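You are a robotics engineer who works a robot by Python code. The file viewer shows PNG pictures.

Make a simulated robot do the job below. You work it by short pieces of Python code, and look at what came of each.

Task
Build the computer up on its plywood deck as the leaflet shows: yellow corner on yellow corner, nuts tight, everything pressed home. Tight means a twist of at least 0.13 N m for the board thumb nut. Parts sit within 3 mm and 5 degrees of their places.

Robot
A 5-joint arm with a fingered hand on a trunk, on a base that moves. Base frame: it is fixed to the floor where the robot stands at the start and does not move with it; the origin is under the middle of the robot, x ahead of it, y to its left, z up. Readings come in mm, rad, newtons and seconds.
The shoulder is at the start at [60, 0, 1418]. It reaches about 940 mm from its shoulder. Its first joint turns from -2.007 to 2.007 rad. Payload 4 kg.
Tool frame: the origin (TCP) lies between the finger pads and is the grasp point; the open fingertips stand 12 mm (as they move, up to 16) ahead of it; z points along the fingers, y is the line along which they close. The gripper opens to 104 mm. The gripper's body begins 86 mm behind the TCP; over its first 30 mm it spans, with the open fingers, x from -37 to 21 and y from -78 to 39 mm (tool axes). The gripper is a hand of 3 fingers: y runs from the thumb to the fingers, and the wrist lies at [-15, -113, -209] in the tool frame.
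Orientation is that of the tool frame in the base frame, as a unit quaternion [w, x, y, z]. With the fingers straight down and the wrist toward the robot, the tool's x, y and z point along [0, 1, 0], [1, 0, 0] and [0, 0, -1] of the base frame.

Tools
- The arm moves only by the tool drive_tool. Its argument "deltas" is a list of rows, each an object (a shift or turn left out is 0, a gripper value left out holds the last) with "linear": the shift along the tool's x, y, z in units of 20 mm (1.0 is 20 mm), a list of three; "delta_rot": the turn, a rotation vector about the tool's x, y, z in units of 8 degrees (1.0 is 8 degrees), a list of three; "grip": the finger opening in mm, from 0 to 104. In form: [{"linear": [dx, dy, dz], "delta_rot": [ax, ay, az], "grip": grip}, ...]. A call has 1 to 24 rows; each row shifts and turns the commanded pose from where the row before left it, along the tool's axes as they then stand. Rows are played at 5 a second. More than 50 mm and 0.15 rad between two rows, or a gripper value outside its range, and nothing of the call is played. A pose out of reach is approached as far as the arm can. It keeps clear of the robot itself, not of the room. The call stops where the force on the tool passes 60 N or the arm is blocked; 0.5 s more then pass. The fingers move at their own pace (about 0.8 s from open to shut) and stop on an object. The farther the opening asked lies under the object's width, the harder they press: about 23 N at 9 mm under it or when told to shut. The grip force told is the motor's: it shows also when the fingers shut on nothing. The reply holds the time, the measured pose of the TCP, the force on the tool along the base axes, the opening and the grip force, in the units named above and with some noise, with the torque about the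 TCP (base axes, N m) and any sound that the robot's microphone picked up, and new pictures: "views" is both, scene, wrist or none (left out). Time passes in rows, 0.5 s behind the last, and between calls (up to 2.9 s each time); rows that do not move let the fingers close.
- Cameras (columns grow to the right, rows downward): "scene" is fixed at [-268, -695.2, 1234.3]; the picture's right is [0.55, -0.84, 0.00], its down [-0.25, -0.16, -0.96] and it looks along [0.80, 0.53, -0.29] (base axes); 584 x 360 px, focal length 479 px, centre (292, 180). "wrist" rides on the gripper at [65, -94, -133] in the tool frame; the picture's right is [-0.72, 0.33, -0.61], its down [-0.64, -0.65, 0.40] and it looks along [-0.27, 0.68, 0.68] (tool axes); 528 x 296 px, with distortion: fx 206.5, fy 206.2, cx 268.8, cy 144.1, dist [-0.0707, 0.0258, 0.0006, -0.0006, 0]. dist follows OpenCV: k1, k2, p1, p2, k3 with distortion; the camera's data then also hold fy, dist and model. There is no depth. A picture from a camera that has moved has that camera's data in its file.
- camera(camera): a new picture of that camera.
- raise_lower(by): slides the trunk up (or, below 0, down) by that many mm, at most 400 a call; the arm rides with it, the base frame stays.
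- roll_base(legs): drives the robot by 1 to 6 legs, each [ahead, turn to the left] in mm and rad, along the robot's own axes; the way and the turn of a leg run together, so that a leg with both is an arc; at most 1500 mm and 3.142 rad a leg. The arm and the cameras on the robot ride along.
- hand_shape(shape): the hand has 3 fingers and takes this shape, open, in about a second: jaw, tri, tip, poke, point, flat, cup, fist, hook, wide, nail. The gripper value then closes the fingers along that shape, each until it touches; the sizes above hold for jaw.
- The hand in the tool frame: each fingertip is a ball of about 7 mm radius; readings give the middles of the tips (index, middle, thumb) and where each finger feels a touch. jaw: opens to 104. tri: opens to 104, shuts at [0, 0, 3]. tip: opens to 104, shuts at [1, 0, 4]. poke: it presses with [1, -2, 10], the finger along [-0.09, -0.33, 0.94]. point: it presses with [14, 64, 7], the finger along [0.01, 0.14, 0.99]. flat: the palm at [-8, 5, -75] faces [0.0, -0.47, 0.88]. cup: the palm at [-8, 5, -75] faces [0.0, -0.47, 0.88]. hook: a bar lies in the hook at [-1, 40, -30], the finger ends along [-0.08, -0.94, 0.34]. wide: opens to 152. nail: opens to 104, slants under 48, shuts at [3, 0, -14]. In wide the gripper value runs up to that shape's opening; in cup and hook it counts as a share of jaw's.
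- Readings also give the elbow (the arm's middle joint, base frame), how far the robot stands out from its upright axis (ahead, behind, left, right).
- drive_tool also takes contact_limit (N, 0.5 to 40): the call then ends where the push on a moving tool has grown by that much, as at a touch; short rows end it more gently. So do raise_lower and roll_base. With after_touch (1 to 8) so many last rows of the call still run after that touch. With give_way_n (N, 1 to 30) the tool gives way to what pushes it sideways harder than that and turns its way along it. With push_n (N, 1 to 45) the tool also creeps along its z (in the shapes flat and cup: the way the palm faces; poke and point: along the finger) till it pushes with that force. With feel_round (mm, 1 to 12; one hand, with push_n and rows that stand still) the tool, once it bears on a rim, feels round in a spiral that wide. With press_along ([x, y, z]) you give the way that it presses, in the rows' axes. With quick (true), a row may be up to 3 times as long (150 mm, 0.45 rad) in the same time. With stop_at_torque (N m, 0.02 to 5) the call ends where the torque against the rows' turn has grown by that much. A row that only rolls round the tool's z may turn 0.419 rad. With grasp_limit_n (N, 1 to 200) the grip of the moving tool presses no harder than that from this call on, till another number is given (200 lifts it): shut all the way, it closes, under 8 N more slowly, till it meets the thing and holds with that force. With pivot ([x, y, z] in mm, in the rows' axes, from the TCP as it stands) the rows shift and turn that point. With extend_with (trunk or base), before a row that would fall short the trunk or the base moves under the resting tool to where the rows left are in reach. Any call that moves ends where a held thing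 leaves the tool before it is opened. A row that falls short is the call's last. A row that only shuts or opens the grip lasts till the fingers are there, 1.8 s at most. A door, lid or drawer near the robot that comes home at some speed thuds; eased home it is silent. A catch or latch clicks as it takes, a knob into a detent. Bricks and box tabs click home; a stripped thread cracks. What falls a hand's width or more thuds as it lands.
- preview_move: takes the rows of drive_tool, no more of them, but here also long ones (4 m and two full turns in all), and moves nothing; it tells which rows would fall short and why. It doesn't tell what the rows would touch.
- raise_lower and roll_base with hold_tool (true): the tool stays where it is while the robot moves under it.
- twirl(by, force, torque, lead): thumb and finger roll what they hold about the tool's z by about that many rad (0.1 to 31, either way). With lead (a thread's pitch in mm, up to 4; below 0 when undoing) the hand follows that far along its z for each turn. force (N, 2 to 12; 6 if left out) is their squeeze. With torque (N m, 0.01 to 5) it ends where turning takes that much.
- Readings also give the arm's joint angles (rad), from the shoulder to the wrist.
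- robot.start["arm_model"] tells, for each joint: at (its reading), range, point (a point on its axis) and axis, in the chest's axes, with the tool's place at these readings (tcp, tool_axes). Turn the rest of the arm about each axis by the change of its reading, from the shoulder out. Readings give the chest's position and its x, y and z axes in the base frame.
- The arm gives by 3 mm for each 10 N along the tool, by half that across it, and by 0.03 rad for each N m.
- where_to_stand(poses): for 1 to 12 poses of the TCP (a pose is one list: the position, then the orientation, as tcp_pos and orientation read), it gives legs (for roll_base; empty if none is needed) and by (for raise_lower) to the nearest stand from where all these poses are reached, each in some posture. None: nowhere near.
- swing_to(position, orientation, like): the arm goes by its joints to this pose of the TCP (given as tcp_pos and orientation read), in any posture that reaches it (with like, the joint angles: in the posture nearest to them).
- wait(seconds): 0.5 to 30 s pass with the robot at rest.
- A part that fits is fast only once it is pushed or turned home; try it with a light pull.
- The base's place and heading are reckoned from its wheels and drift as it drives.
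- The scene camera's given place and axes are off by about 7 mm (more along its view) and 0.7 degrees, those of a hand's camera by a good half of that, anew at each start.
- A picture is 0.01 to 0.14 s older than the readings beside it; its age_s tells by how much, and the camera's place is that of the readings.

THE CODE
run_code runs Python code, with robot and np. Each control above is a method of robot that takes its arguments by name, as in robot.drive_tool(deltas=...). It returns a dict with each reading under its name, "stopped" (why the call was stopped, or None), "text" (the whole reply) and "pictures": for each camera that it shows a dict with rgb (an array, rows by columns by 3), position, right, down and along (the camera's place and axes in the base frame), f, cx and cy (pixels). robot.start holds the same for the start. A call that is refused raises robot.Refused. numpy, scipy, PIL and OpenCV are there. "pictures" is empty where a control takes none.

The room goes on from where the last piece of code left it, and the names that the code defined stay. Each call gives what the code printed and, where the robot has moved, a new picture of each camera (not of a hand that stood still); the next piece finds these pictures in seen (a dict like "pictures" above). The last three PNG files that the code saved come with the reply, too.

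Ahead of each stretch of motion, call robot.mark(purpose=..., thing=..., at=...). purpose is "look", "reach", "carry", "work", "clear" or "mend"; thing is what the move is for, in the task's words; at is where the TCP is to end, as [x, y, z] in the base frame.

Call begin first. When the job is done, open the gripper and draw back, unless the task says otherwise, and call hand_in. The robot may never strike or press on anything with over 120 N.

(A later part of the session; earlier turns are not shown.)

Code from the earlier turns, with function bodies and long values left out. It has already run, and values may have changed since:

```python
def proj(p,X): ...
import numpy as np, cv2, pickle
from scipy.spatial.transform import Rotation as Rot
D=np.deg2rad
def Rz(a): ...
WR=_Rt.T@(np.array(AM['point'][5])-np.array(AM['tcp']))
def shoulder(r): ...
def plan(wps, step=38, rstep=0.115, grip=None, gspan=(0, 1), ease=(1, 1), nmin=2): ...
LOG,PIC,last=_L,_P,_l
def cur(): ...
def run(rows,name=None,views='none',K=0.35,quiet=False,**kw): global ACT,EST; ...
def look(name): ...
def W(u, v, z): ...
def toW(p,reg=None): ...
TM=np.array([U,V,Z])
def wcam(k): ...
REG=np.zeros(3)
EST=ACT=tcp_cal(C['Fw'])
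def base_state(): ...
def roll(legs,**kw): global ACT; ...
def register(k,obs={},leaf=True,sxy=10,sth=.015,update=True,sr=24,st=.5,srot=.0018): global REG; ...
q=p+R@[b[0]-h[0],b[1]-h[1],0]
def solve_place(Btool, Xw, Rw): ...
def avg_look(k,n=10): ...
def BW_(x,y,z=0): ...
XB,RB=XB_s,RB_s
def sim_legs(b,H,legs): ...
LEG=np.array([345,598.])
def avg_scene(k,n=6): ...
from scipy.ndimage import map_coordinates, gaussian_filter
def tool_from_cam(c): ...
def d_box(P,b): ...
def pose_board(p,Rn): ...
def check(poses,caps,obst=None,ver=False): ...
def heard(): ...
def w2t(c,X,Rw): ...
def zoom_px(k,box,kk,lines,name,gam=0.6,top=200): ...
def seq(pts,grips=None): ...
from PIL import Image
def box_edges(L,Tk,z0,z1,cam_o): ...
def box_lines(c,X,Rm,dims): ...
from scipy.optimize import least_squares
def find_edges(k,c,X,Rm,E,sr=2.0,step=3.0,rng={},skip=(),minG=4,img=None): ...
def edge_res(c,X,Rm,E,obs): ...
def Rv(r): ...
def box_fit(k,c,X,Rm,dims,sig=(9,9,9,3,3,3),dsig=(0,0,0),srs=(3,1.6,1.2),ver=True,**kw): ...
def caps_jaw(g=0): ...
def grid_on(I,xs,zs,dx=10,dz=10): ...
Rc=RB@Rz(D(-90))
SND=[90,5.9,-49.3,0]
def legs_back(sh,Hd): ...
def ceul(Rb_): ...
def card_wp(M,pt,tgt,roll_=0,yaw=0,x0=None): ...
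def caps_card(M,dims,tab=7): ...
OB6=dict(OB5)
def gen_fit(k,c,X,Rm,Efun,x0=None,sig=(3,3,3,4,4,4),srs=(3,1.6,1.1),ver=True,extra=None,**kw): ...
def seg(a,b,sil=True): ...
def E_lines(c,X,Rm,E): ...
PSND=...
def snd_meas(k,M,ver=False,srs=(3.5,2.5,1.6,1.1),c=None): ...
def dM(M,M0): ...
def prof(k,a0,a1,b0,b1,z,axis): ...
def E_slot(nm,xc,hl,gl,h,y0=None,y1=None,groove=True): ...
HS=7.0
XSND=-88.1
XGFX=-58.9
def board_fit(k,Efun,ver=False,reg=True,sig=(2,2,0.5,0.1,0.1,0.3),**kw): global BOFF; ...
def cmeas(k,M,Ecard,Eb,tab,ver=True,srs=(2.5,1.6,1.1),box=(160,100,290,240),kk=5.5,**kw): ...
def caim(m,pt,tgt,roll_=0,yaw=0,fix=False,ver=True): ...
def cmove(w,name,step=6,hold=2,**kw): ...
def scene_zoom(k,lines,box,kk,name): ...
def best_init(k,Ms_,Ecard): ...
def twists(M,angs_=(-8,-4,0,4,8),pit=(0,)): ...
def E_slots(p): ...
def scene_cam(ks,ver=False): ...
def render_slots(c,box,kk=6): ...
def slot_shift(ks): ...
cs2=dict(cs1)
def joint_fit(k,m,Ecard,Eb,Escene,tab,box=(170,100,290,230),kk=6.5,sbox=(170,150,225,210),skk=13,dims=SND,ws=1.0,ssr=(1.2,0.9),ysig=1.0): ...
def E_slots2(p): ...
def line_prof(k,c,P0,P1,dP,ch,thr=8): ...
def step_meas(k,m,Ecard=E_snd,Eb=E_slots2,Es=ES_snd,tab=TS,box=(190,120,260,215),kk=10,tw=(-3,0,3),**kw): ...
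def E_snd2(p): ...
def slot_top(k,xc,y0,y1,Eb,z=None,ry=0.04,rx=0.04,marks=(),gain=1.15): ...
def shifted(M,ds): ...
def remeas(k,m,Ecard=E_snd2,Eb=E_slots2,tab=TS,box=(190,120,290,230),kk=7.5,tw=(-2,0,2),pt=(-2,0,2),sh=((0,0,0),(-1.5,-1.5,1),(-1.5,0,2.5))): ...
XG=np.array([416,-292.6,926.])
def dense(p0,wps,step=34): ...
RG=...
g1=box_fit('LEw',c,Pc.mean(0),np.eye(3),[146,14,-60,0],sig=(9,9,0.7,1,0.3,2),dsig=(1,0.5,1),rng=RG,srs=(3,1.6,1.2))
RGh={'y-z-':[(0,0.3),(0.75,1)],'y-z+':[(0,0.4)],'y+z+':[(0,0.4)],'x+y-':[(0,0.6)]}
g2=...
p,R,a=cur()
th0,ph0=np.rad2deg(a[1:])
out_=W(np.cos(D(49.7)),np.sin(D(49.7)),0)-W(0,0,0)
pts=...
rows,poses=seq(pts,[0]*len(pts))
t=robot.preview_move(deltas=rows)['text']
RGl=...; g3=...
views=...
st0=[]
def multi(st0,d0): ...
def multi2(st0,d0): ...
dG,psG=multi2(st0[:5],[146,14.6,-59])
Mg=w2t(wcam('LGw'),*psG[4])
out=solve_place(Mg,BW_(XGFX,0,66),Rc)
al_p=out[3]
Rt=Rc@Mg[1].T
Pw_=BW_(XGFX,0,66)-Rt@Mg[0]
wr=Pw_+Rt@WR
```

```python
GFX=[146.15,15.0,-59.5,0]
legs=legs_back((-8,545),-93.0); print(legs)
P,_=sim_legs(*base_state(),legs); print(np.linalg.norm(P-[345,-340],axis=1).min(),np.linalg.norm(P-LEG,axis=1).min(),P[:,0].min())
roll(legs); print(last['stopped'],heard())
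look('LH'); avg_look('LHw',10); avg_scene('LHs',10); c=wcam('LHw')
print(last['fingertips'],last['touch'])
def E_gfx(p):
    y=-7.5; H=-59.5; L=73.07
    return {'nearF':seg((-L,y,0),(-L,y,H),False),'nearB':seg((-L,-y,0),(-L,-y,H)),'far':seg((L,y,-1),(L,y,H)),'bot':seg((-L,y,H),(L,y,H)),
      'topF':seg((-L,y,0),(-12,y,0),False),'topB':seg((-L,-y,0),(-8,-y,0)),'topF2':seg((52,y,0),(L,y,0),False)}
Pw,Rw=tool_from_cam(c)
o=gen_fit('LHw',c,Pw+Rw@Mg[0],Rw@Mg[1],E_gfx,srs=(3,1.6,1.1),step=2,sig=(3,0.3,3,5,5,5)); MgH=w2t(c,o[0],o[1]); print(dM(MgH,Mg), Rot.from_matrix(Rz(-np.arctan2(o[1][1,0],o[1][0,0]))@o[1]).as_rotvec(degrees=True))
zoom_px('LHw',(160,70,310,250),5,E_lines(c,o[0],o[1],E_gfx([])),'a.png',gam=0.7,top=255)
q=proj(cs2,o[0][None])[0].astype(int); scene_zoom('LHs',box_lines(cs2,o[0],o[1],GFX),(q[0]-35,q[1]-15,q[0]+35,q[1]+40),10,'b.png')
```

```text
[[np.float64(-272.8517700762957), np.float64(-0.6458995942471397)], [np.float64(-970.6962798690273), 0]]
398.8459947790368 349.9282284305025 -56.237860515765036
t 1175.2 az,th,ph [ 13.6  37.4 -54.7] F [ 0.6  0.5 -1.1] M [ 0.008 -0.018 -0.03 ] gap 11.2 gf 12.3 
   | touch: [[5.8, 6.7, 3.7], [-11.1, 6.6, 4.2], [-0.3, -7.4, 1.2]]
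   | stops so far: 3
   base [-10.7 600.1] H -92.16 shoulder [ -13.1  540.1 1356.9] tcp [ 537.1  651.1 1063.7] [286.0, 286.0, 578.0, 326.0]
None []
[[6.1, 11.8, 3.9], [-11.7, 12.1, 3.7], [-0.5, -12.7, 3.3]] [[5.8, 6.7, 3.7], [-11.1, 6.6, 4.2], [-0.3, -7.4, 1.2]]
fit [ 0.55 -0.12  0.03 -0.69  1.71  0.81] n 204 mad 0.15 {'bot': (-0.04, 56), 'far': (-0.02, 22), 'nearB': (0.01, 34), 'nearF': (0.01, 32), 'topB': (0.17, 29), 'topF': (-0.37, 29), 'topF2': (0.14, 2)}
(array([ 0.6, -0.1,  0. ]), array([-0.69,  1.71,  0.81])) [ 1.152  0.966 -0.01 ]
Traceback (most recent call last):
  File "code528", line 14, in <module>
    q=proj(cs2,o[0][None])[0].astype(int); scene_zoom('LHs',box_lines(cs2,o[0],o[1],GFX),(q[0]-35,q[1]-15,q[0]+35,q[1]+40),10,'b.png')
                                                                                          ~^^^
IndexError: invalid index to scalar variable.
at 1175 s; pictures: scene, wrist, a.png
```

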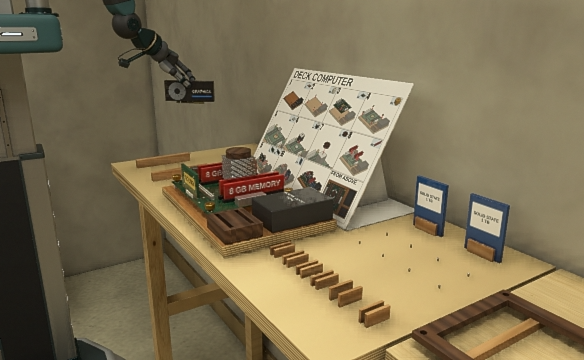

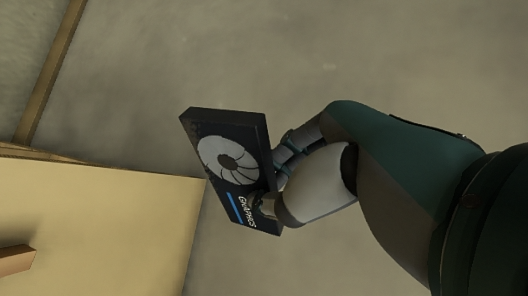

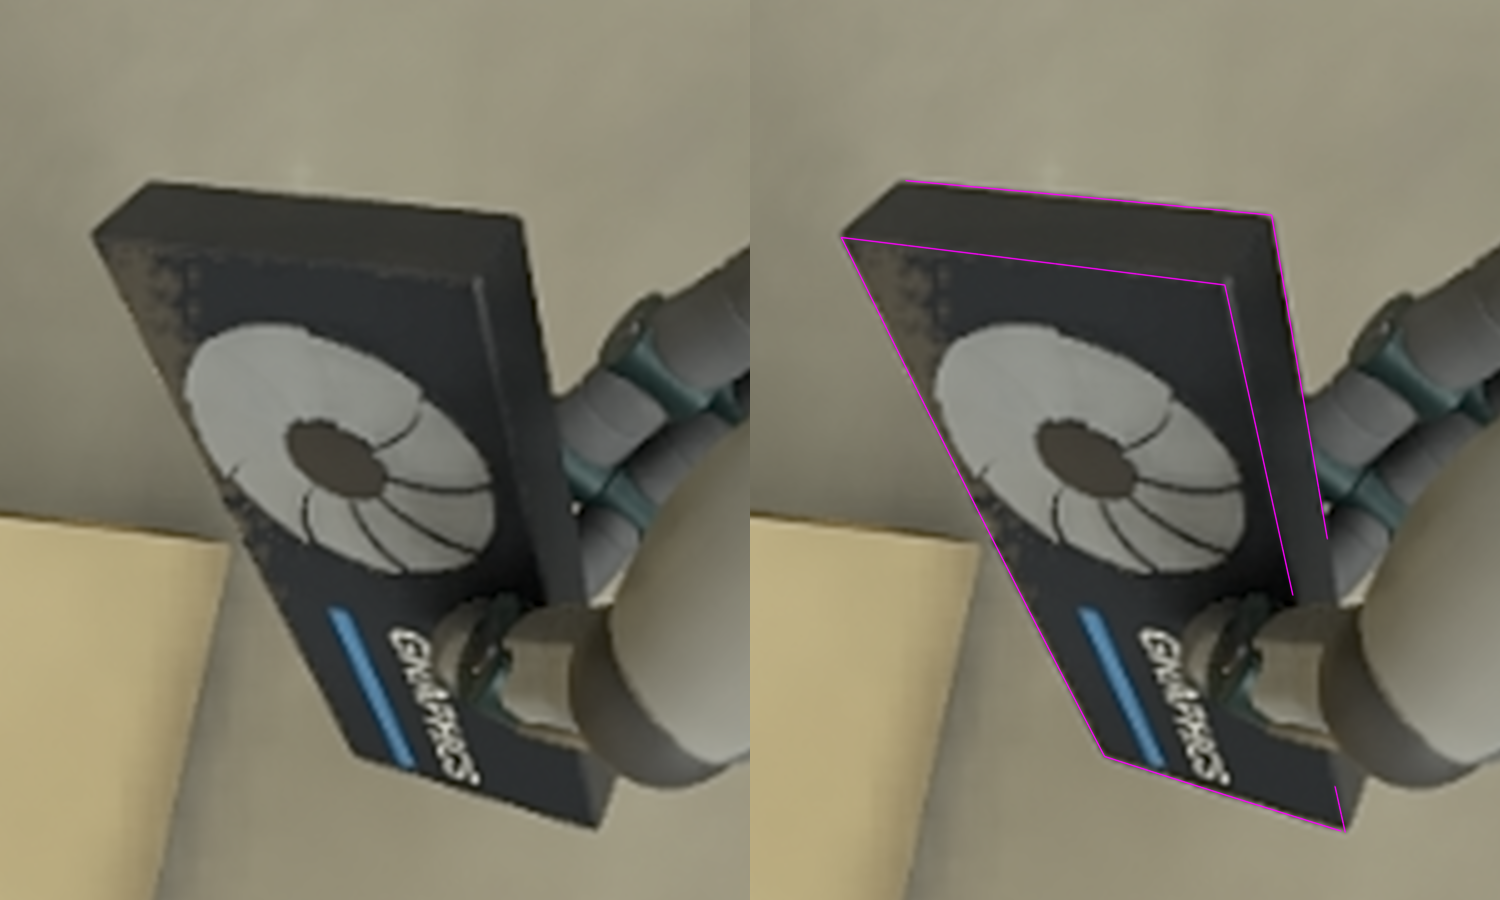

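```python
q=np.ravel(proj(cs2,o[0][None])).astype(int)
S=PIC['LHs']['f32']
ES={'top':seg((-73,7.5,0),(-38,7.5,0)),'top2':seg((12,7.5,0),(73,7.5,0)),'bot':seg((-73,-7.5,-59.5),(-46,-7.5,-59.5)),'bot2':seg((46,-7.5,-59.5),(73,-7.5,-59.5)),'l':seg((-73,7.5,0),(-73,7.5,-59.5)),'r':seg((73,-7.5,0),(73,-7.5,-59.5))}
os_=gen_fit(None,cs2,o[0],o[1],lambda p:ES,sig=(15,0.01,15,0.01,3,0.01),srs=(4,2,1.2),step=1.0,img=S)
scene_zoom('LHs',box_lines(cs2,os_[0],os_[1],GFX)+[proj(cs2,os_[0]+np.array([(-42.2,0,-59.5),(-42.2,0,-66.5),(42.2,0,-66.5),(42.2,0,-59.5)])@os_[1].T)],(q[0]-35,q[1]-15,q[0]+35,q[1]+35),11,'b.png')
print('scene pitch',Rot.from_matrix(Rz(-np.arctan2(os_[1][1,0],os_[1][0,0]))@os_[1]).as_rotvec(degrees=True))
for M_ in (Mg,MgH):
    out=solve_place(M_,BW_(XGFX,0,66),Rc); print(toW(out[0]),np.round(out[1:],1))
```

```text
fit [-1.14 -0.   -0.26  0.    0.24  0.  ] n 42 mad 0.12 {'bot2': (-0.07, 4), 'l': (-0.58, 9), 'r': (0.19, 9), 'top': (0.1, 4), 'top2': (0.03, 16)}
scene pitch [ 1.152  1.208 -0.012]
[389.336 150.602 951.76 ] [ 39.2 -55.5 -43.5  15.5 -20.6]
[389.618 150.859 951.657] [ 37.6 -56.5 -45.   30.7 -41.9]
at 1175 s; pictures: b.png
```

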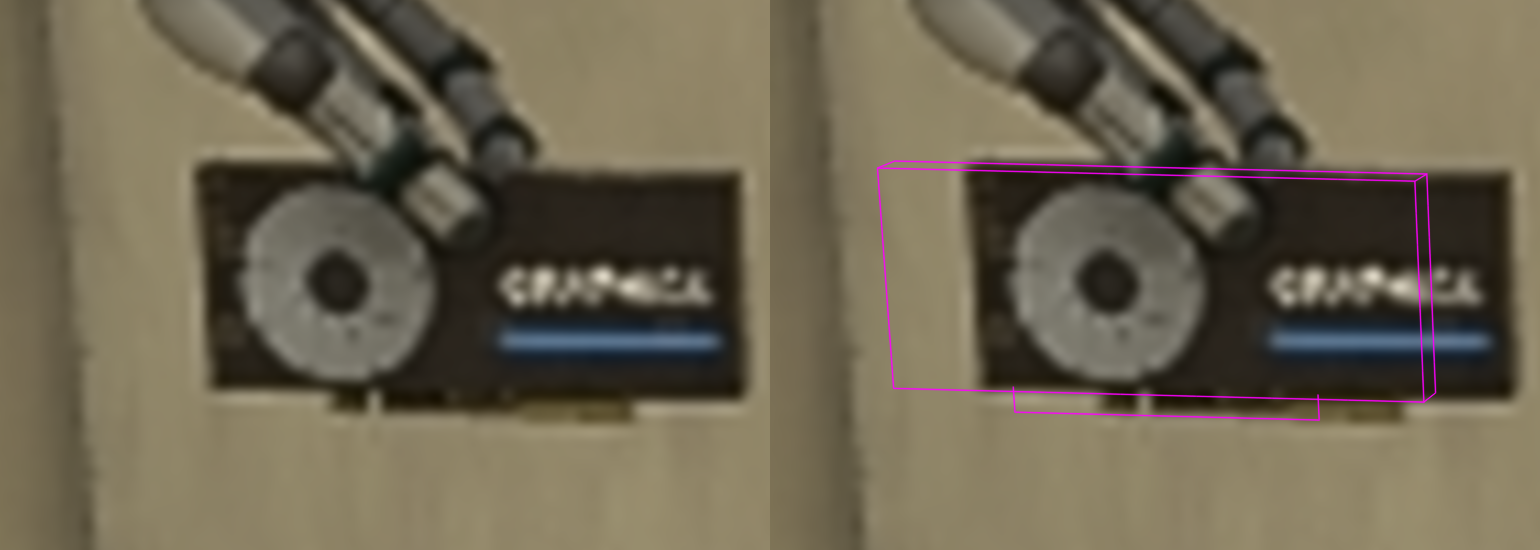

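```python
Mg=MgH
def shift_reg(du,dv,dH_deg):
    """move the robot's reckoned place on the table by (du,dv) at the shoulder and turn it by dH"""
    global REG
    sh=shoulder(last); Pw=toW(sh)+[du,dv,0]; th_=REG[2]-D(dH_deg)
    REG=np.r_[(sh-Rz(th_)@TM.T@Pw)[:2],th_]
    print(toW(sh).round(1),np.rad2deg(base_state()[1]).round(2))
print(toW(shoulder(last)),np.rad2deg(base_state()[1]))
shift_reg(23,1,-1.4); ACT=EST
c=wcam('LHw'); Pb,Rb=pose_board(*cur()[:2]); Xn=XB+RB@(Pb+Rb@Mg[0]); print(Xn, np.ravel(proj(cs2,Xn[None]))-np.ravel(proj(cs2,o[0][None])))
TG=(42.2,-66.5)
wh=card_wp(Mg,(0,0,-66.5),(XGFX,0,68))
p,R,a=cur()
wps=[(W(545,500,1064),wh[1],wh[2]),(W(490,340,1064),wh[1],wh[2]),(W(425,215,1056),wh[1],wh[2]),(wh[0]+W(6,18,0)-W(0,0,0)+[0,0,14],wh[1],wh[2]),wh]
pts=dense((p,*np.rad2deg(a[1:])),wps,34); rows,poses=seq(pts)
OB7=dict(OB6); OB7['snd']=lambda P:d_box(P,(-91.1,-85.1,-45,46,0,57))
check(poses,caps_jaw(14),OB7); check(poses,caps_card(Mg,GFX,tab=0),OB7); print(len(rows)); print(robot.preview_move(deltas=rows)['text'])
```

```text
[ -13.113  540.13  1356.924] -92.15906326364203
[   9.9  541.1 1356.9] -93.56
[ 564.265  635.975 1072.547] [ 9.691 -0.139]
card [-58.9  -2.3 134.5] [-0.    1.99  0.  ] th,ph [ 38.9 -54.6]
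clearance {'sink': (55.8, 0, 16), 'fan': (46.2, 0, 16), 'port': (119.3, 0, 14), 'leaf': (151.4, 3, 8), 'stick1': (85.2, 0, 16), 'stick2': (99.1, 0, 16), 'pwr': (135.5, 0, 16), 'psu': (157.7, 3, 16), 'stick3': (102.9, 0, 16), 'stick4': (88.7, 0, 16), 'board': (111.0, 0, 16), 'nutFL': (134.4, 0, 16), 'snd': (60.2, 6, 16)}
clearance {'sink': (34.6, 3, 13), 'fan': (21.0, 3, 12), 'port': (47.2, 3, 16), 'leaf': (91.1, 2, 6), 'stick1': (33.2, 3, 16), 'stick2': (33.9, 2, 16), 'pwr': (60.9, 2, 16), 'psu': (78.4, 2, 16), 'stick3': (29.2, 3, 16), 'stick4': (30.3, 3, 16), 'board': (65.0, 3, 16), 'nutFL': (61.0, 2, 16), 'snd': (23.4, 2, 16)}
17
every row is in reach
fingertips at the last pose, as now bent (base frame): [[437.0, -3.0, 1014.0], [433.0, -15.0, 1025.0], [413.0, 3.0, 1020.0]]
at 1175 s; pictures: scene, wrist
```

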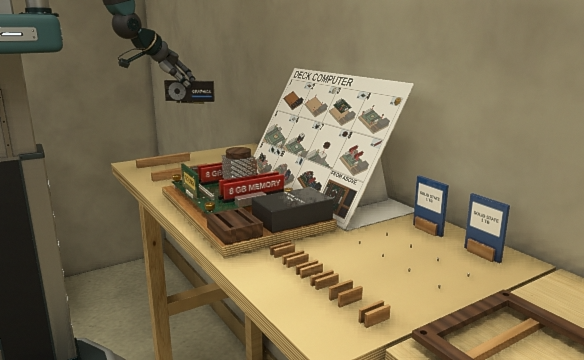

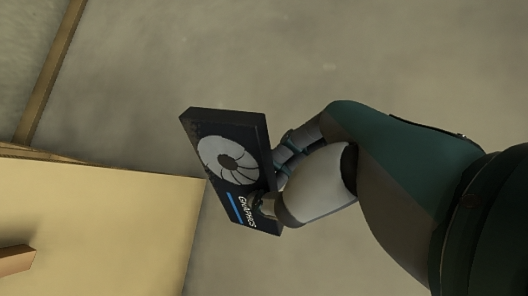

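```python
shift_reg(-5,0,0); ACT=EST
wh=card_wp(Mg,(0,0,-66.5),(XGFX,0,68))
p,R,a=cur()
wps=[(W(545,500,1064),wh[1],wh[2]),(W(490,340,1064),wh[1],wh[2]),(W(425,215,1058),wh[1],wh[2]),(wh[0]+W(6,18,0)-W(0,0,0)+[0,0,14],wh[1],wh[2]),wh]
pts=dense((p,*np.rad2deg(a[1:])),wps,34); rows,poses=seq(pts)
run(rows,'LI'); avg_look('LIw',10); print(last['stopped'],last['fingertips'])
register('LIw'); ACT=EST
c=wcam('LIw')
zoom_px('LIw',(100,40,300,250),3.8,E_lines(c,XB,RB,E_slots([]))+box_lines(c,BW_(XSND,0.5,56.3),Rc,SND),'a.png',gam=0.8,top=255);
```

```text
[   4.9  541.1 1356.9] -93.56
card [-58.9  -2.9 134.4] [-0.    2.47  0.  ] th,ph [ 39.2 -54.1]
t 1179.2 az,th,ph [-43.6  39.1 -54. ] F [ 0.6  0.5 -1.9] M [0.041 0.006 0.   ] gap 12.6 gf 12.2 
   | touch: [[6.6, 7.4, 3.3], [-9.6, 7.8, 3.0], [-0.2, -8.5, 2.7]]
   | stops so far: 3
   rows 17 est [ 389.5  148.1 1019.8] meas-cmd [ 0.  -0.7 -1.1] [ 0.01 -0.17 -0.13] tips [[6.1, 11.8, 3.9], [-9.6, 12.0, 3.7], [-0.1, -12.9, 2.1]]
None [[6.1, 11.8, 3.9], [-9.6, 12.0, 3.7], [-0.1, -12.9, 2.1]]
reg LIw leaf 46 drift [0.6 0.8] -0.25 extra [ 0.07  0.01 -0.03] [-0.4 -1.  -1.2] rms 0.05 []
   tcp [ 390.9  149.  1019.8] shoulder [   4.4  539.8 1356.9] H -93.33
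at 1179 s; pictures: scene, wrist, a.png
```

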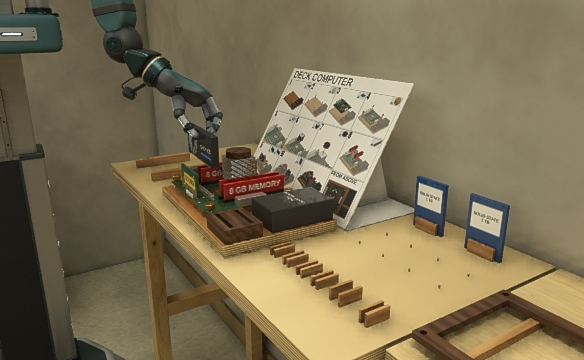

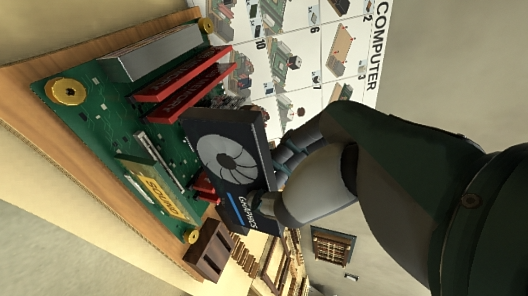

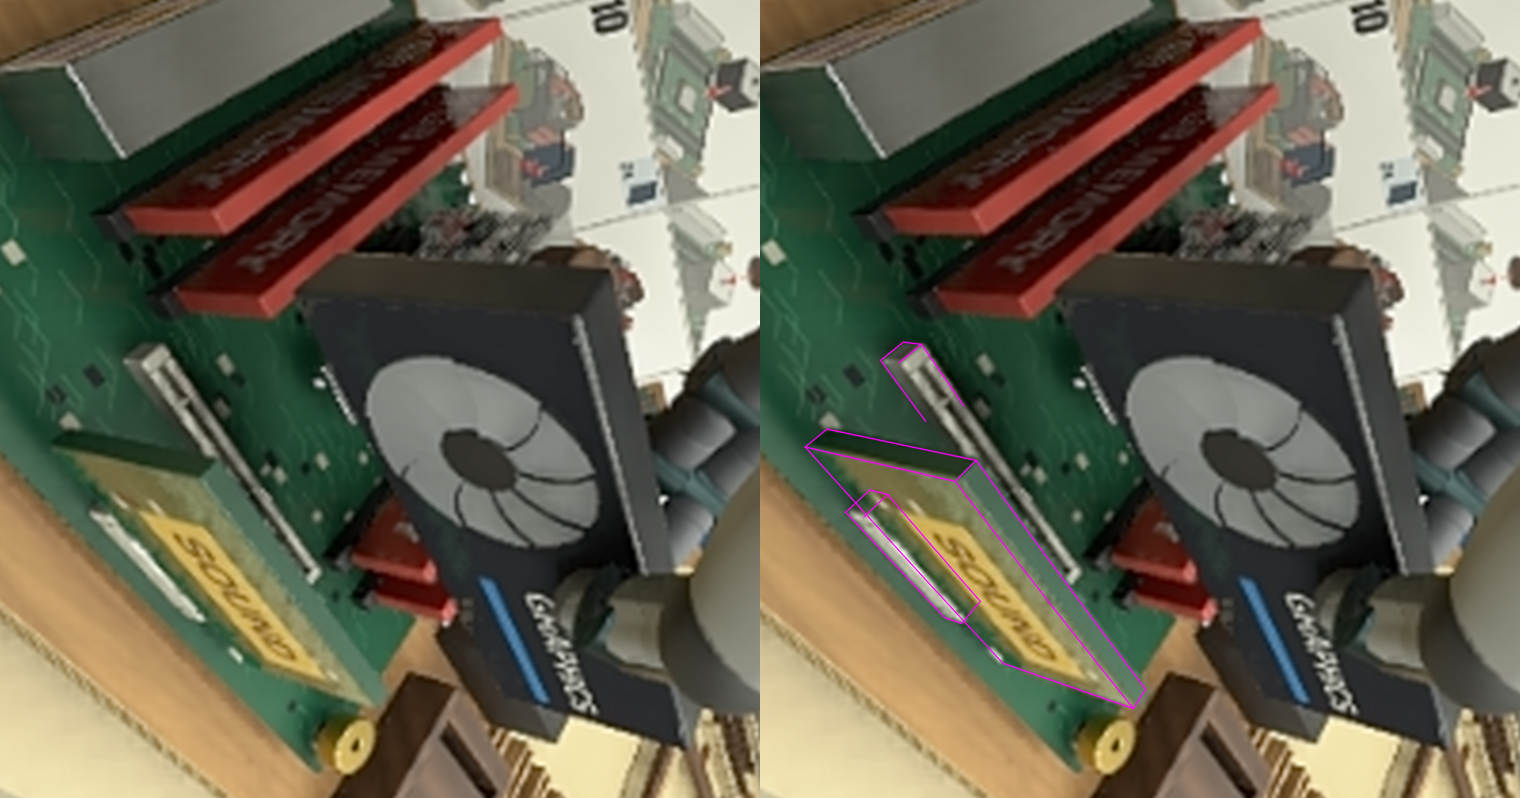

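```python
PG=[-33.5,-31.5,26.8,9,10,70,-43,-47.5]
def E_gfx2(p):
    cx,cz,r,rh,s0,s1,z0,z1=p if len(p) else PG
    E=E_gfx([]); y=-7.5
    for i in range(20):
        a,b=2*np.pi*i/20,2*np.pi*(i+1)/20; rr=r/np.cos(np.pi/20)**0.67
        if np.sin((a+b)/2)<-0.8: continue
        E['f%02d'%i]=seg((cx+rr*np.cos(a),y-1,cz+rr*np.sin(a)),(cx+rr*np.cos(b),y-1,cz+rr*np.sin(b)))
    for i in range(6):
        a,b=2*np.pi*i/6,2*np.pi*(i+1)/6; rr=rh*1.1
        E['h%d'%i]=seg((cx+rr*np.cos(a),y-1,cz+rr*np.sin(a)),(cx+rr*np.cos(b),y-1,cz+rr*np.sin(b)))
    E['sT']=seg((s0,y,z0),(s1,y,z0)); E['sB']=seg((s0,y,z1),(s1,y,z1)); E['sL']=seg((s0,y,z0+1),(s0,y,z1-1))
    return E
c=wcam('LHw'); Pw,Rw=tool_from_cam(c)
o=gen_fit('LHw',c,Pw+Rw@Mg[0],Rw@Mg[1],E_gfx2,extra=(PG,[2]*8),srs=(2.2,1.5,1.1),step=2,sig=(0.001,)*6,ver=False); PG=list(o[2]); print(np.round(PG,2))
zoom_px('LHw',(160,70,310,250),5,E_lines(c,o[0],o[1],E_gfx2([])),'b.png',gam=0.7,top=255)
def E_slots3(p):
    E=E_slot('g',XGFX,46.9,43.2,HS,y0=GY0); E.pop('gft')
    E['sfb']=seg((XSND-3.75,22.5,0),(XSND-3.75,-22.5,0)); E['sev']=seg((XSND-3.75,-22.5,0),(XSND-3.75,-22.5,HS)); E['snv']=seg((XSND-3.75,22.5,0),(XSND-3.75,22.5,HS))
    return E
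GY0=15
m=dict(M=Mg)
m1=remeas('LI',m,Ecard=E_gfx2,Eb=E_slots3,tab=TG,box=(110,70,310,250),kk=3.8,tw=(-2,0,2),pt=(0,),sh=((0,0,0),))
out=solve_place(m1['M'],BW_(XGFX,0,66),Rc); print(toW(out[0]),np.round(out[1:],1))
b,H=base_state(); e=b+out[5]*np.array([np.cos(H),np.sin(H)]); print(b,e,np.linalg.norm(e-LEG))
```

```text
[-36.23 -29.85  26.13   9.15  10.    70.   -42.27 -46.15]
LIw board off [ 0.6 -0.2 -0.4] in hand (array([ 0.1,  0.2, -0.1]), array([-0.09, -0.04, -0.05])) | top [-58.1  -0.7 134.6] roll,pitch,yaw [-0.03  0.48 -0.67] tab L [-57.63  42.09  68.47] R [-58.63 -42.3   67.77]
   in hand since last (array([-1.1,  0. , -0.1]), array([-0.14, -2.02, -0.75]))
[389.567 150.069 951.808] [ 38.8 -54.5 -43.   -2.5   3.3]
[  8.107 599.657] [  7.915 596.352] 337.0891942753918
at 1179 s; pictures: b.png, a.png
```

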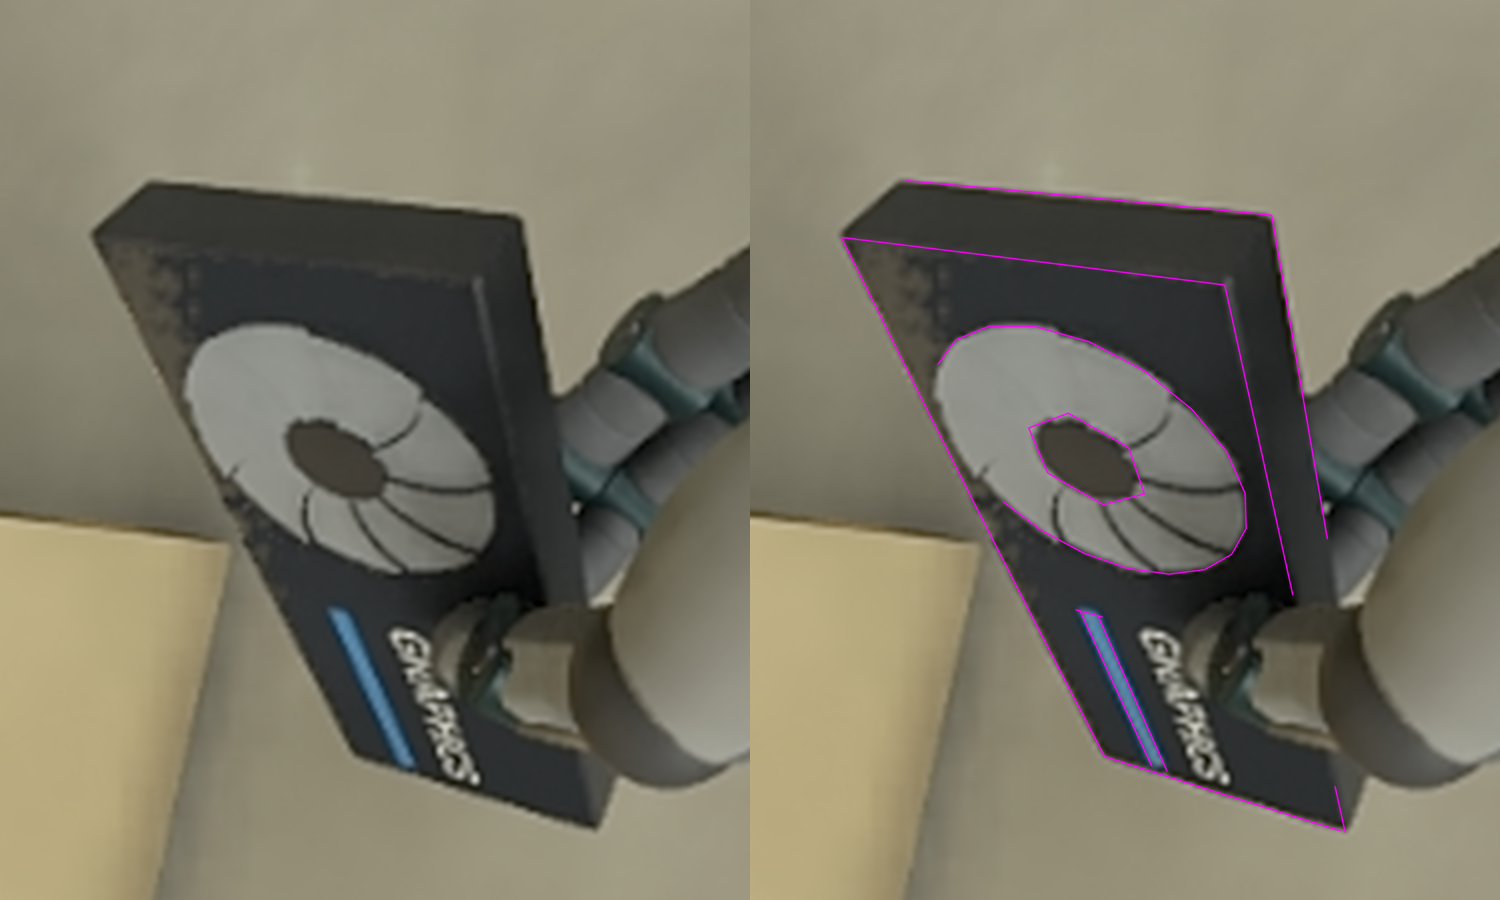

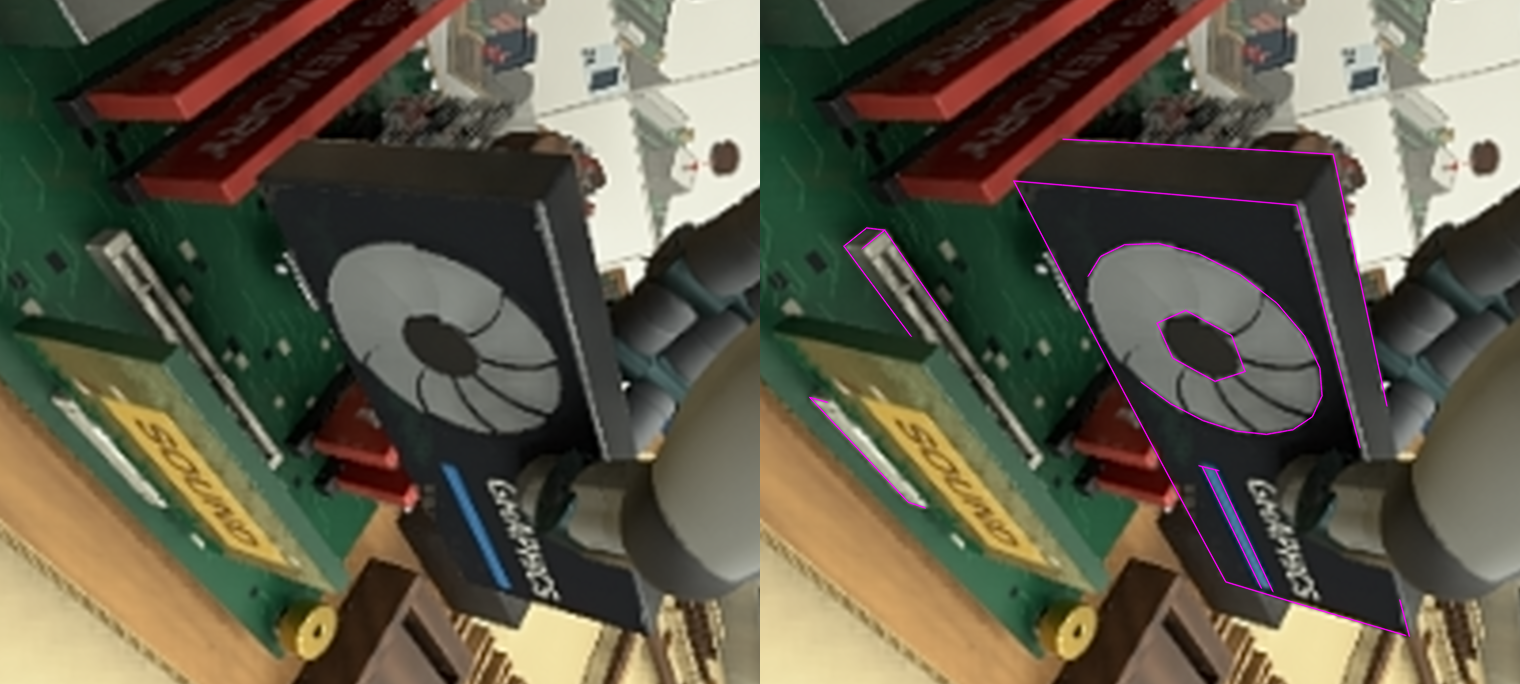

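```python
w=caim(m1,(0,0,-66.5),(XGFX-0.3,0.3,HS+4.5))
rows,poses=plan([w],step=11,rstep=0.03); check(poses,caps_jaw(13),OB7); check(poses,caps_card(m1['M'],GFX,tab=0),OB7)
rows=list(rows)+[dict(linear=[0,0,0]) for i in range(2)]
run(rows,'LJ',contact_limit=3); avg_look('LJw',12); avg_scene('LJs',10); print(last['stopped'],heard())
GY0=22
m1=remeas('LJ',m1,Ecard=E_gfx2,Eb=E_slots3,tab=TG,box=(150,80,290,250),kk=5.2,tw=(-2,0,2),pt=(-1.5,0,1.5),sh=((0,0,0),))
scene_zoom('LJs',box_lines(cs2,XB+RB@m1['X'],RB@m1['R'],GFX)+box_lines(cs2,BW_(XSND,0.5,56.3),Rc,SND),(172,140,232,210),12,'b.png')
```

```text
aim card [-59.2   0.9  78. ] [-0.   -0.51 -0.  ] th,ph [ 38.5 -55.1] dTCP [ -1.1   1.5 -56.7]
clearance {'sink': (19.1, 2, 6), 'fan': (19.4, 5, 6), 'port': (79.8, 2, 6), 'leaf': (182.0, 2, 6), 'stick1': (41.0, 1, 6), 'stick2': (58.0, 2, 6), 'pwr': (96.9, 3, 6), 'psu': (132.2, 3, 6), 'stick3': (65.6, 3, 6), 'stick4': (46.4, 3, 6), 'board': (53.9, 0, 6), 'nutFL': (90.0, 8, 6), 'snd': (8.5, 6, 6)}
clearance {'sink': (44.7, 3, 0), 'fan': (46.5, 3, 0), 'port': (14.4, 3, 4), 'leaf': (174.7, 2, 6), 'stick1': (6.9, 2, 3), 'stick2': (5.8, 2, 3), 'pwr': (28.1, 2, 6), 'psu': (65.9, 2, 4), 'stick3': (6.0, 3, 3), 'stick4': (6.4, 3, 3), 'board': (9.7, 2, 6), 'nutFL': (19.0, 2, 6), 'snd': (18.7, 3, 6)}
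t 1182.1 az,th,ph [-43.3  38.4 -54.9] F [-1.2 -0.4 -1.9] M [-0.007 -0.035  0.01 ] gap 11.8 gf 12.6 
   | mean force: [-0.16, -0.35, -1.86]
   | touch: [[6.0, 6.2, 4.0], [-11.7, 7.3, 5.1], [0.0, -7.8, 2.3]]
   | stops so far: 3
   rows 9 est [389.9 150.3 963.5] meas-cmd [ 0.4 -0.6  0.8] [ 0.02 -0.2  -0.09] tips [[6.1, 11.8, 3.9], [-11.2, 11.8, 4.4], [-0.1, -12.9, 2.1]]
None ['mean force: [-0.16, -0.35, -1.86]']
LJw board off [ 1.2 -0.7 -1. ] in hand (array([ 0.1,  0.1, -0.1]), array([-0.03,  0.01, -0.04])) | top [-59.6   0.7  79.3] roll,pitch,yaw [-0.53 -0.32  0.44] tab L [-60.58  42.52  12.6 ] R [-59.92 -41.87  13.07]
   in hand since last (array([0.9, 0.5, 0.3]), array([-0.54,  0.19,  0.24]))
at 1182 s; pictures: scene, wrist, a.png, b.png
```

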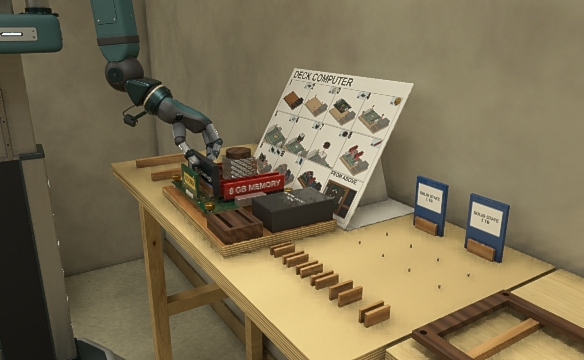

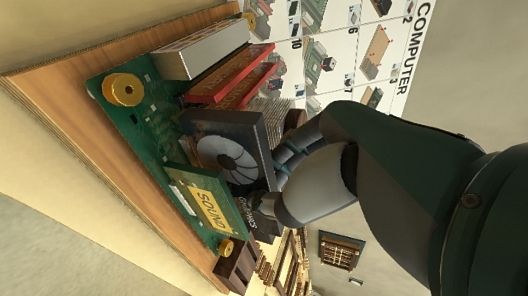

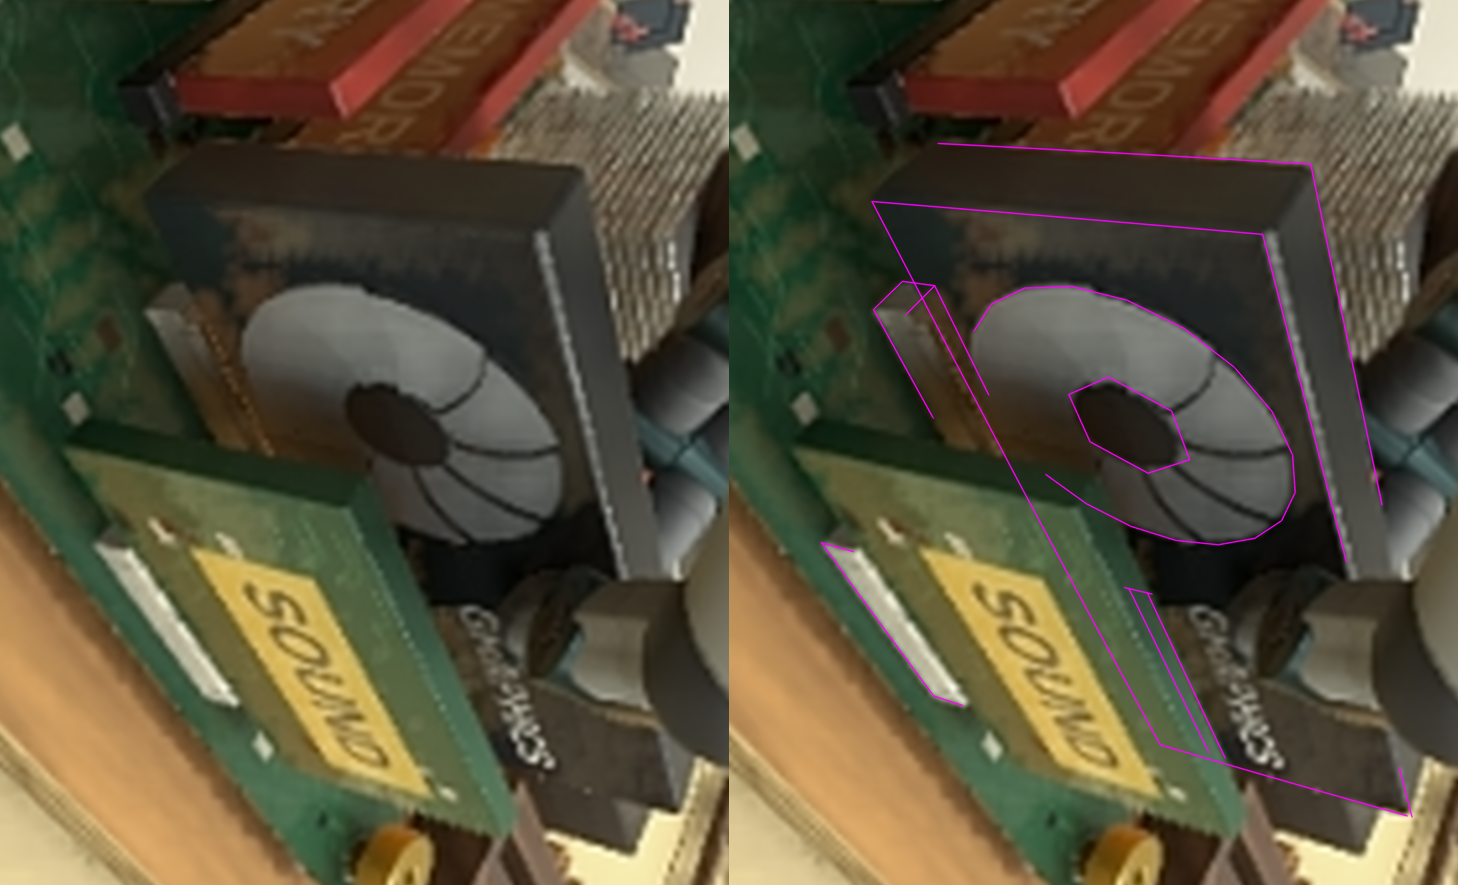

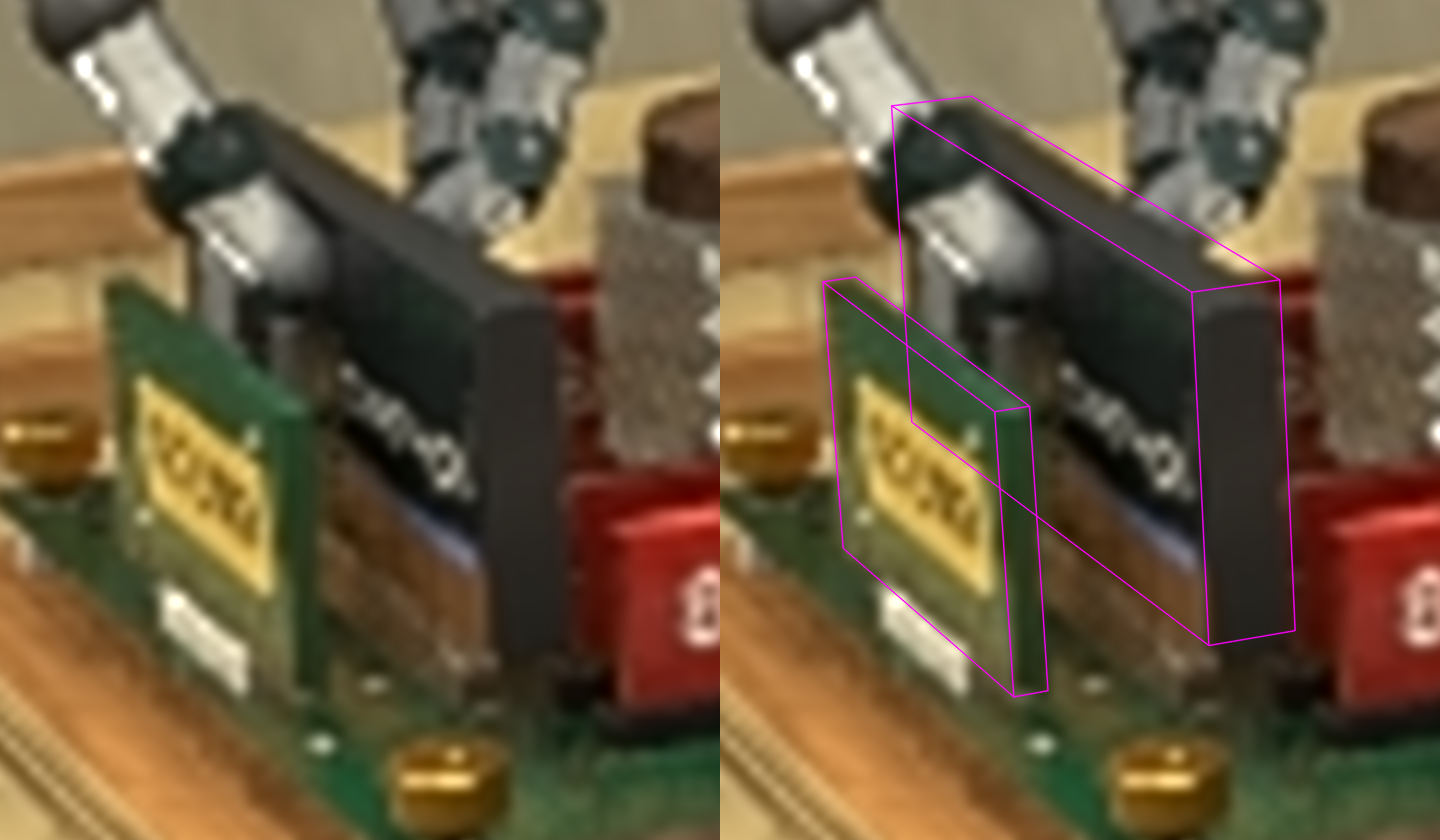

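```python
def scene_x(ks,y,x0,x1,z0,z1,ch=(1,1,1),thr=3):
    S=PIC[ks]['f32']; xs_=np.arange(x0,x1,0.05); zs_=np.arange(z0,z1,0.5); gx,gz=np.meshgrid(xs_,zs_)
    I=scene_img2(S,XB+np.stack([gx,0*gx+y,gz],-1)@RB.T).mean(0); g=np.linalg.norm(np.gradient(gaussian_filter(I,(6,0)),axis=0),axis=1)*20
    return [(float(round(xs_[i],2)),int(g[i])) for i in range(1,len(g)-1) if g[i]>g[i-1] and g[i]>=g[i+1] and g[i]>thr],I
def scene_img2(S,P):
    uv=proj(cs2,P.reshape(-1,3)); return np.stack([map_coordinates(S[...,i],[uv[:,1],uv[:,0]],order=3).reshape(P.shape[:-1]) for i in range(3)],-1)
for z0,z1 in ((24,36),(38,52),(56,72)):
    print('gfx end',z0,z1,scene_x('LJs',-73,-74,-44,z0,z1,thr=2)[0])
for z0,z1 in ((12,22),(24,36),(38,52)):
    print('snd end',z0,z1,scene_x('LJs',-44.5,-97,-78,z0,z1)[0],'| LD',scene_x('LDs',-44.5,-97,-78,z0,z1)[0])
xs_=np.arange(-100,-35,0.08); zs_=np.arange(90,0,-0.1); gx,gz=np.meshgrid(xs_,zs_)
I=scene_img2(PIC['LJs']['f32'],XB+np.stack([gx,0*gx-73,gz],-1)@RB.T); I=255*(np.clip(I,0,255)/200)**0.7
Image.fromarray(grid_on(I,xs_,zs_,5,10)).save('a.png')
ES2=dict(E_slots3([])); 
for k in ('LIw','LJw'):
    c,Xb,Rb=board_fit(k,E_slots3,sig=(2,2,0.01,0.1,0.1,0.3))
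    o=gen_fit(k,c,Xb+Rb@[XSND,0.5,56.3],Rb@Rz(D(-90)),lambda p:{**{n:v for n,v in E_snd2([]).items()},'lT2':seg((-8,-2.95,PSND[2]),(36,-2.95,PSND[2]))},sig=(2,0.3,2,1,1,1),srs=(2,1.2),step=2,ver=False)
    print(k,'board',(RB.T@(Xb-XB)).round(2),'sound card',(Rb.T@(o[0]-Xb)).round(2),ceul(Rb.T@o[1]).round(2))
```

```text
gfx end 24 36 [(-70.5, 8), (-67.25, 27), (-64.3, 3), (-52.05, 6), (-44.65, 9)]
gfx end 38 52 [(-73.55, 7), (-68.95, 16), (-65.9, 7), (-53.35, 6), (-44.65, 6)]
gfx end 56 72 [(-71.95, 6), (-69.4, 5), (-67.25, 3), (-55.65, 2), (-53.1, 11), (-49.8, 9), (-46.0, 19)]
snd end 12 22 [(-95.85, 4), (-93.5, 5), (-90.45, 33), (-87.65, 4), (-81.3, 3)] | LD [(-93.5, 5), (-90.45, 33), (-87.5, 4), (-83.85, 6), (-78.55, 6)]
snd end 24 36 [(-95.95, 18), (-93.15, 53), (-85.35, 16), (-82.5, 5), (-79.65, 7)] | LD [(-95.95, 17), (-93.15, 52), (-85.2, 53), (-82.25, 3), (-79.05, 20)]
snd end 38 52 [(-93.7, 37), (-87.9, 3), (-84.65, 6), (-82.55, 4), (-80.5, 3), (-78.6, 6)] | LD [(-93.55, 36), (-87.2, 6), (-84.4, 20), (-80.25, 19)]
LIw board [ 0.51  0.03 -0.  ] sound card [-88.69   1.85  58.36] [ 0.2  -0.48 -0.46]
LJw board [ 0.67  0.24 -0.  ] sound card [-88.57   1.44  57.29] [ 0.35 -0.61 -0.5 ]
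at 1182 s; pictures: a.png
```

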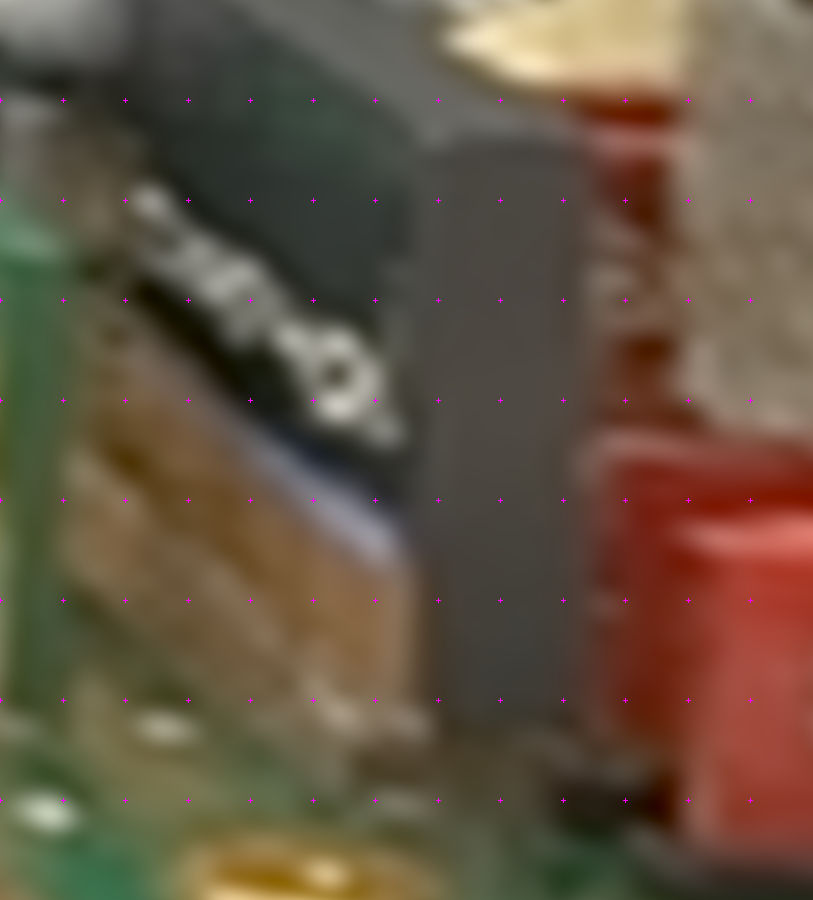

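```python
w=caim(m1,(0,0,-66.5),(-60.25+1.0,0.33+0.3,12.8-2),roll_=-0.3,yaw=0.1)
rows,poses=plan([w,(w[0]-[0,0,9],w[1],w[2])],step=1.0,rstep=0.03,ease=(0,0)); rows=list(rows)+[dict(linear=[0,0,0]) for i in range(2)]
run(rows,'LK',contact_limit=2.0); avg_look('LKw',12); avg_scene('LKs',10); print(last['stopped'],heard())
def E_gfx3(p):
    E=E_gfx2([]); 
    for n in list(E):
        if n in ('sT','sB','sL') or (n[0]=='f' and n[1:].isdigit() and 15<=int(n[1:])<=19): E.pop(n)
    E['bot']=seg((-73.07,-7.5,-59.5),(-35,-7.5,-59.5)); E['far']=seg((73.07,-7.5,-1),(73.07,-7.5,-28))
    return E
def E_board(p):
    E={'gfb':seg((XGFX-3.75,46.9,0),(XGFX-3.75,22,0)),'gnb':seg((XGFX-3.75,46.9,0),(XGFX+3.75,46.9,0)),'gnv':seg((XGFX-3.75,46.9,0),(XGFX-3.75,46.9,HS),False),'sfb':seg((XSND-3.75,22.5,0),(XSND-3.75,-22.5,0))}
    for n,(a,b,s) in {**E_snd2([]),'lT2':seg((-8,-2.95,PSND[2]),(36,-2.95,PSND[2]))}.items():
        if n[0]=='l' or n in('nearF','far'): E['S'+n]=(SX+SR_@a,SX+SR_@b,s)
    return E
c,Xb,Rb=board_fit('LJw',E_slots3,sig=(2,2,0.01,0.1,0.1,0.3)); o=gen_fit('LJw',c,Xb+Rb@[XSND,0.5,56.3],Rb@Rz(D(-90)),lambda p:{**E_snd2([]),'lT2':seg((-8,-2.95,PSND[2]),(36,-2.95,PSND[2]))},sig=(2,0.3,2,1,1,1),srs=(2,1.2),step=2,ver=False)
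SX=Rb.T@(o[0]-Xb); SR_=Rb.T@o[1]
def gm(k,m,**kw):
    m1=remeas(k,m,Ecard=E_gfx3,Eb=E_board,tab=TG,box=(150,80,290,250),kk=5.2,**{**dict(tw=(-2,0,2),pt=(-1.5,0,1.5),sh=((0,0,0),)),**kw})
    print('   scene end face',scene_x(k+'s',-73,-70,-50,m1['X'][2]-55,m1['X'][2]-43,thr=4)[0],scene_x(k+'s',-73,-70,-50,m1['X'][2]-20,m1['X'][2]-7,thr=3)[0]); return m1
mJ=gm('LJ',m1); m1=gm('LK',mJ)
```

```text
aim card [-58.9   0.5  77.3] [-0.3   0.07  0.1 ] th,ph [ 38.6 -54.5] dTCP [ 0.8 -0.1 -2. ]
t 1184.0 az,th,ph [-43.3  38.4 -54.9] F [-0.2 -0.1 -2.5] M [ 0.004 -0.009  0.01 ] gap 11.8 gf 11.8 STOP
   | touch: [[5.8, 7.3, 3.4], [-11.5, 7.9, 4.6], [0.0, -8.6, 1.4]]
   | stops so far: 3
   | stopped in row 7: the force on the tool changed by as much as was asked; the commanded pose now lies on the row's line, as far along as the tool got
   rows 14 est [390.1 149.9 960.7] meas-cmd [-0.7 -0.3  8.2] [-0.21  0.14  0.2 ] tips [[6.1, 11.8, 3.9], [-11.2, 11.8, 4.4], [-0.1, -12.9, 2.1]]
stopped in row 7: the force on the tool changed by as much as was asked; the commanded pose now lies on the row's line, as far along as the tool got []
LJw board off [ 0.6  0.2 -0.1] in hand (array([-0.1, -0. , -0.1]), array([-0.  ,  0.08,  0.02])) | top [-59.3  -0.   78.1] roll,pitch,yaw [-0.68 -0.07  0.22] tab L [-60.21  42.07  11.58] R [-59.88 -42.33  11.68]
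   in hand since last (array([ 0. , -0.1, -0.2]), array([-0.19,  0.29, -0.06]))
   scene end face [(-69.55, 4), (-67.15, 27), (-52.05, 6)] [(-69.2, 4), (-67.25, 5), (-53.05, 12), (-50.6, 7)]
LKw board off [ 0.7  0.  -0.2] in hand (array([-0.3, -0.2,  0. ]), array([0.17, 0.21, 0.16])) | top [-58.7  -0.5  75.1] roll,pitch,yaw [-0.37  0.15 -0.16] tab L [-58.96  41.86   8.7 ] R [-59.2  -42.54   8.48]
   in hand since last (array([-0.1, -0.2,  0. ]), array([ 0.34,  0.16, -0.38]))
   scene end face [(-69.45, 5), (-66.6, 21), (-52.1, 6), (-51.15, 6)] [(-69.2, 10), (-52.45, 4)]
at 1184 s; pictures: scene, wrist, a.png
```

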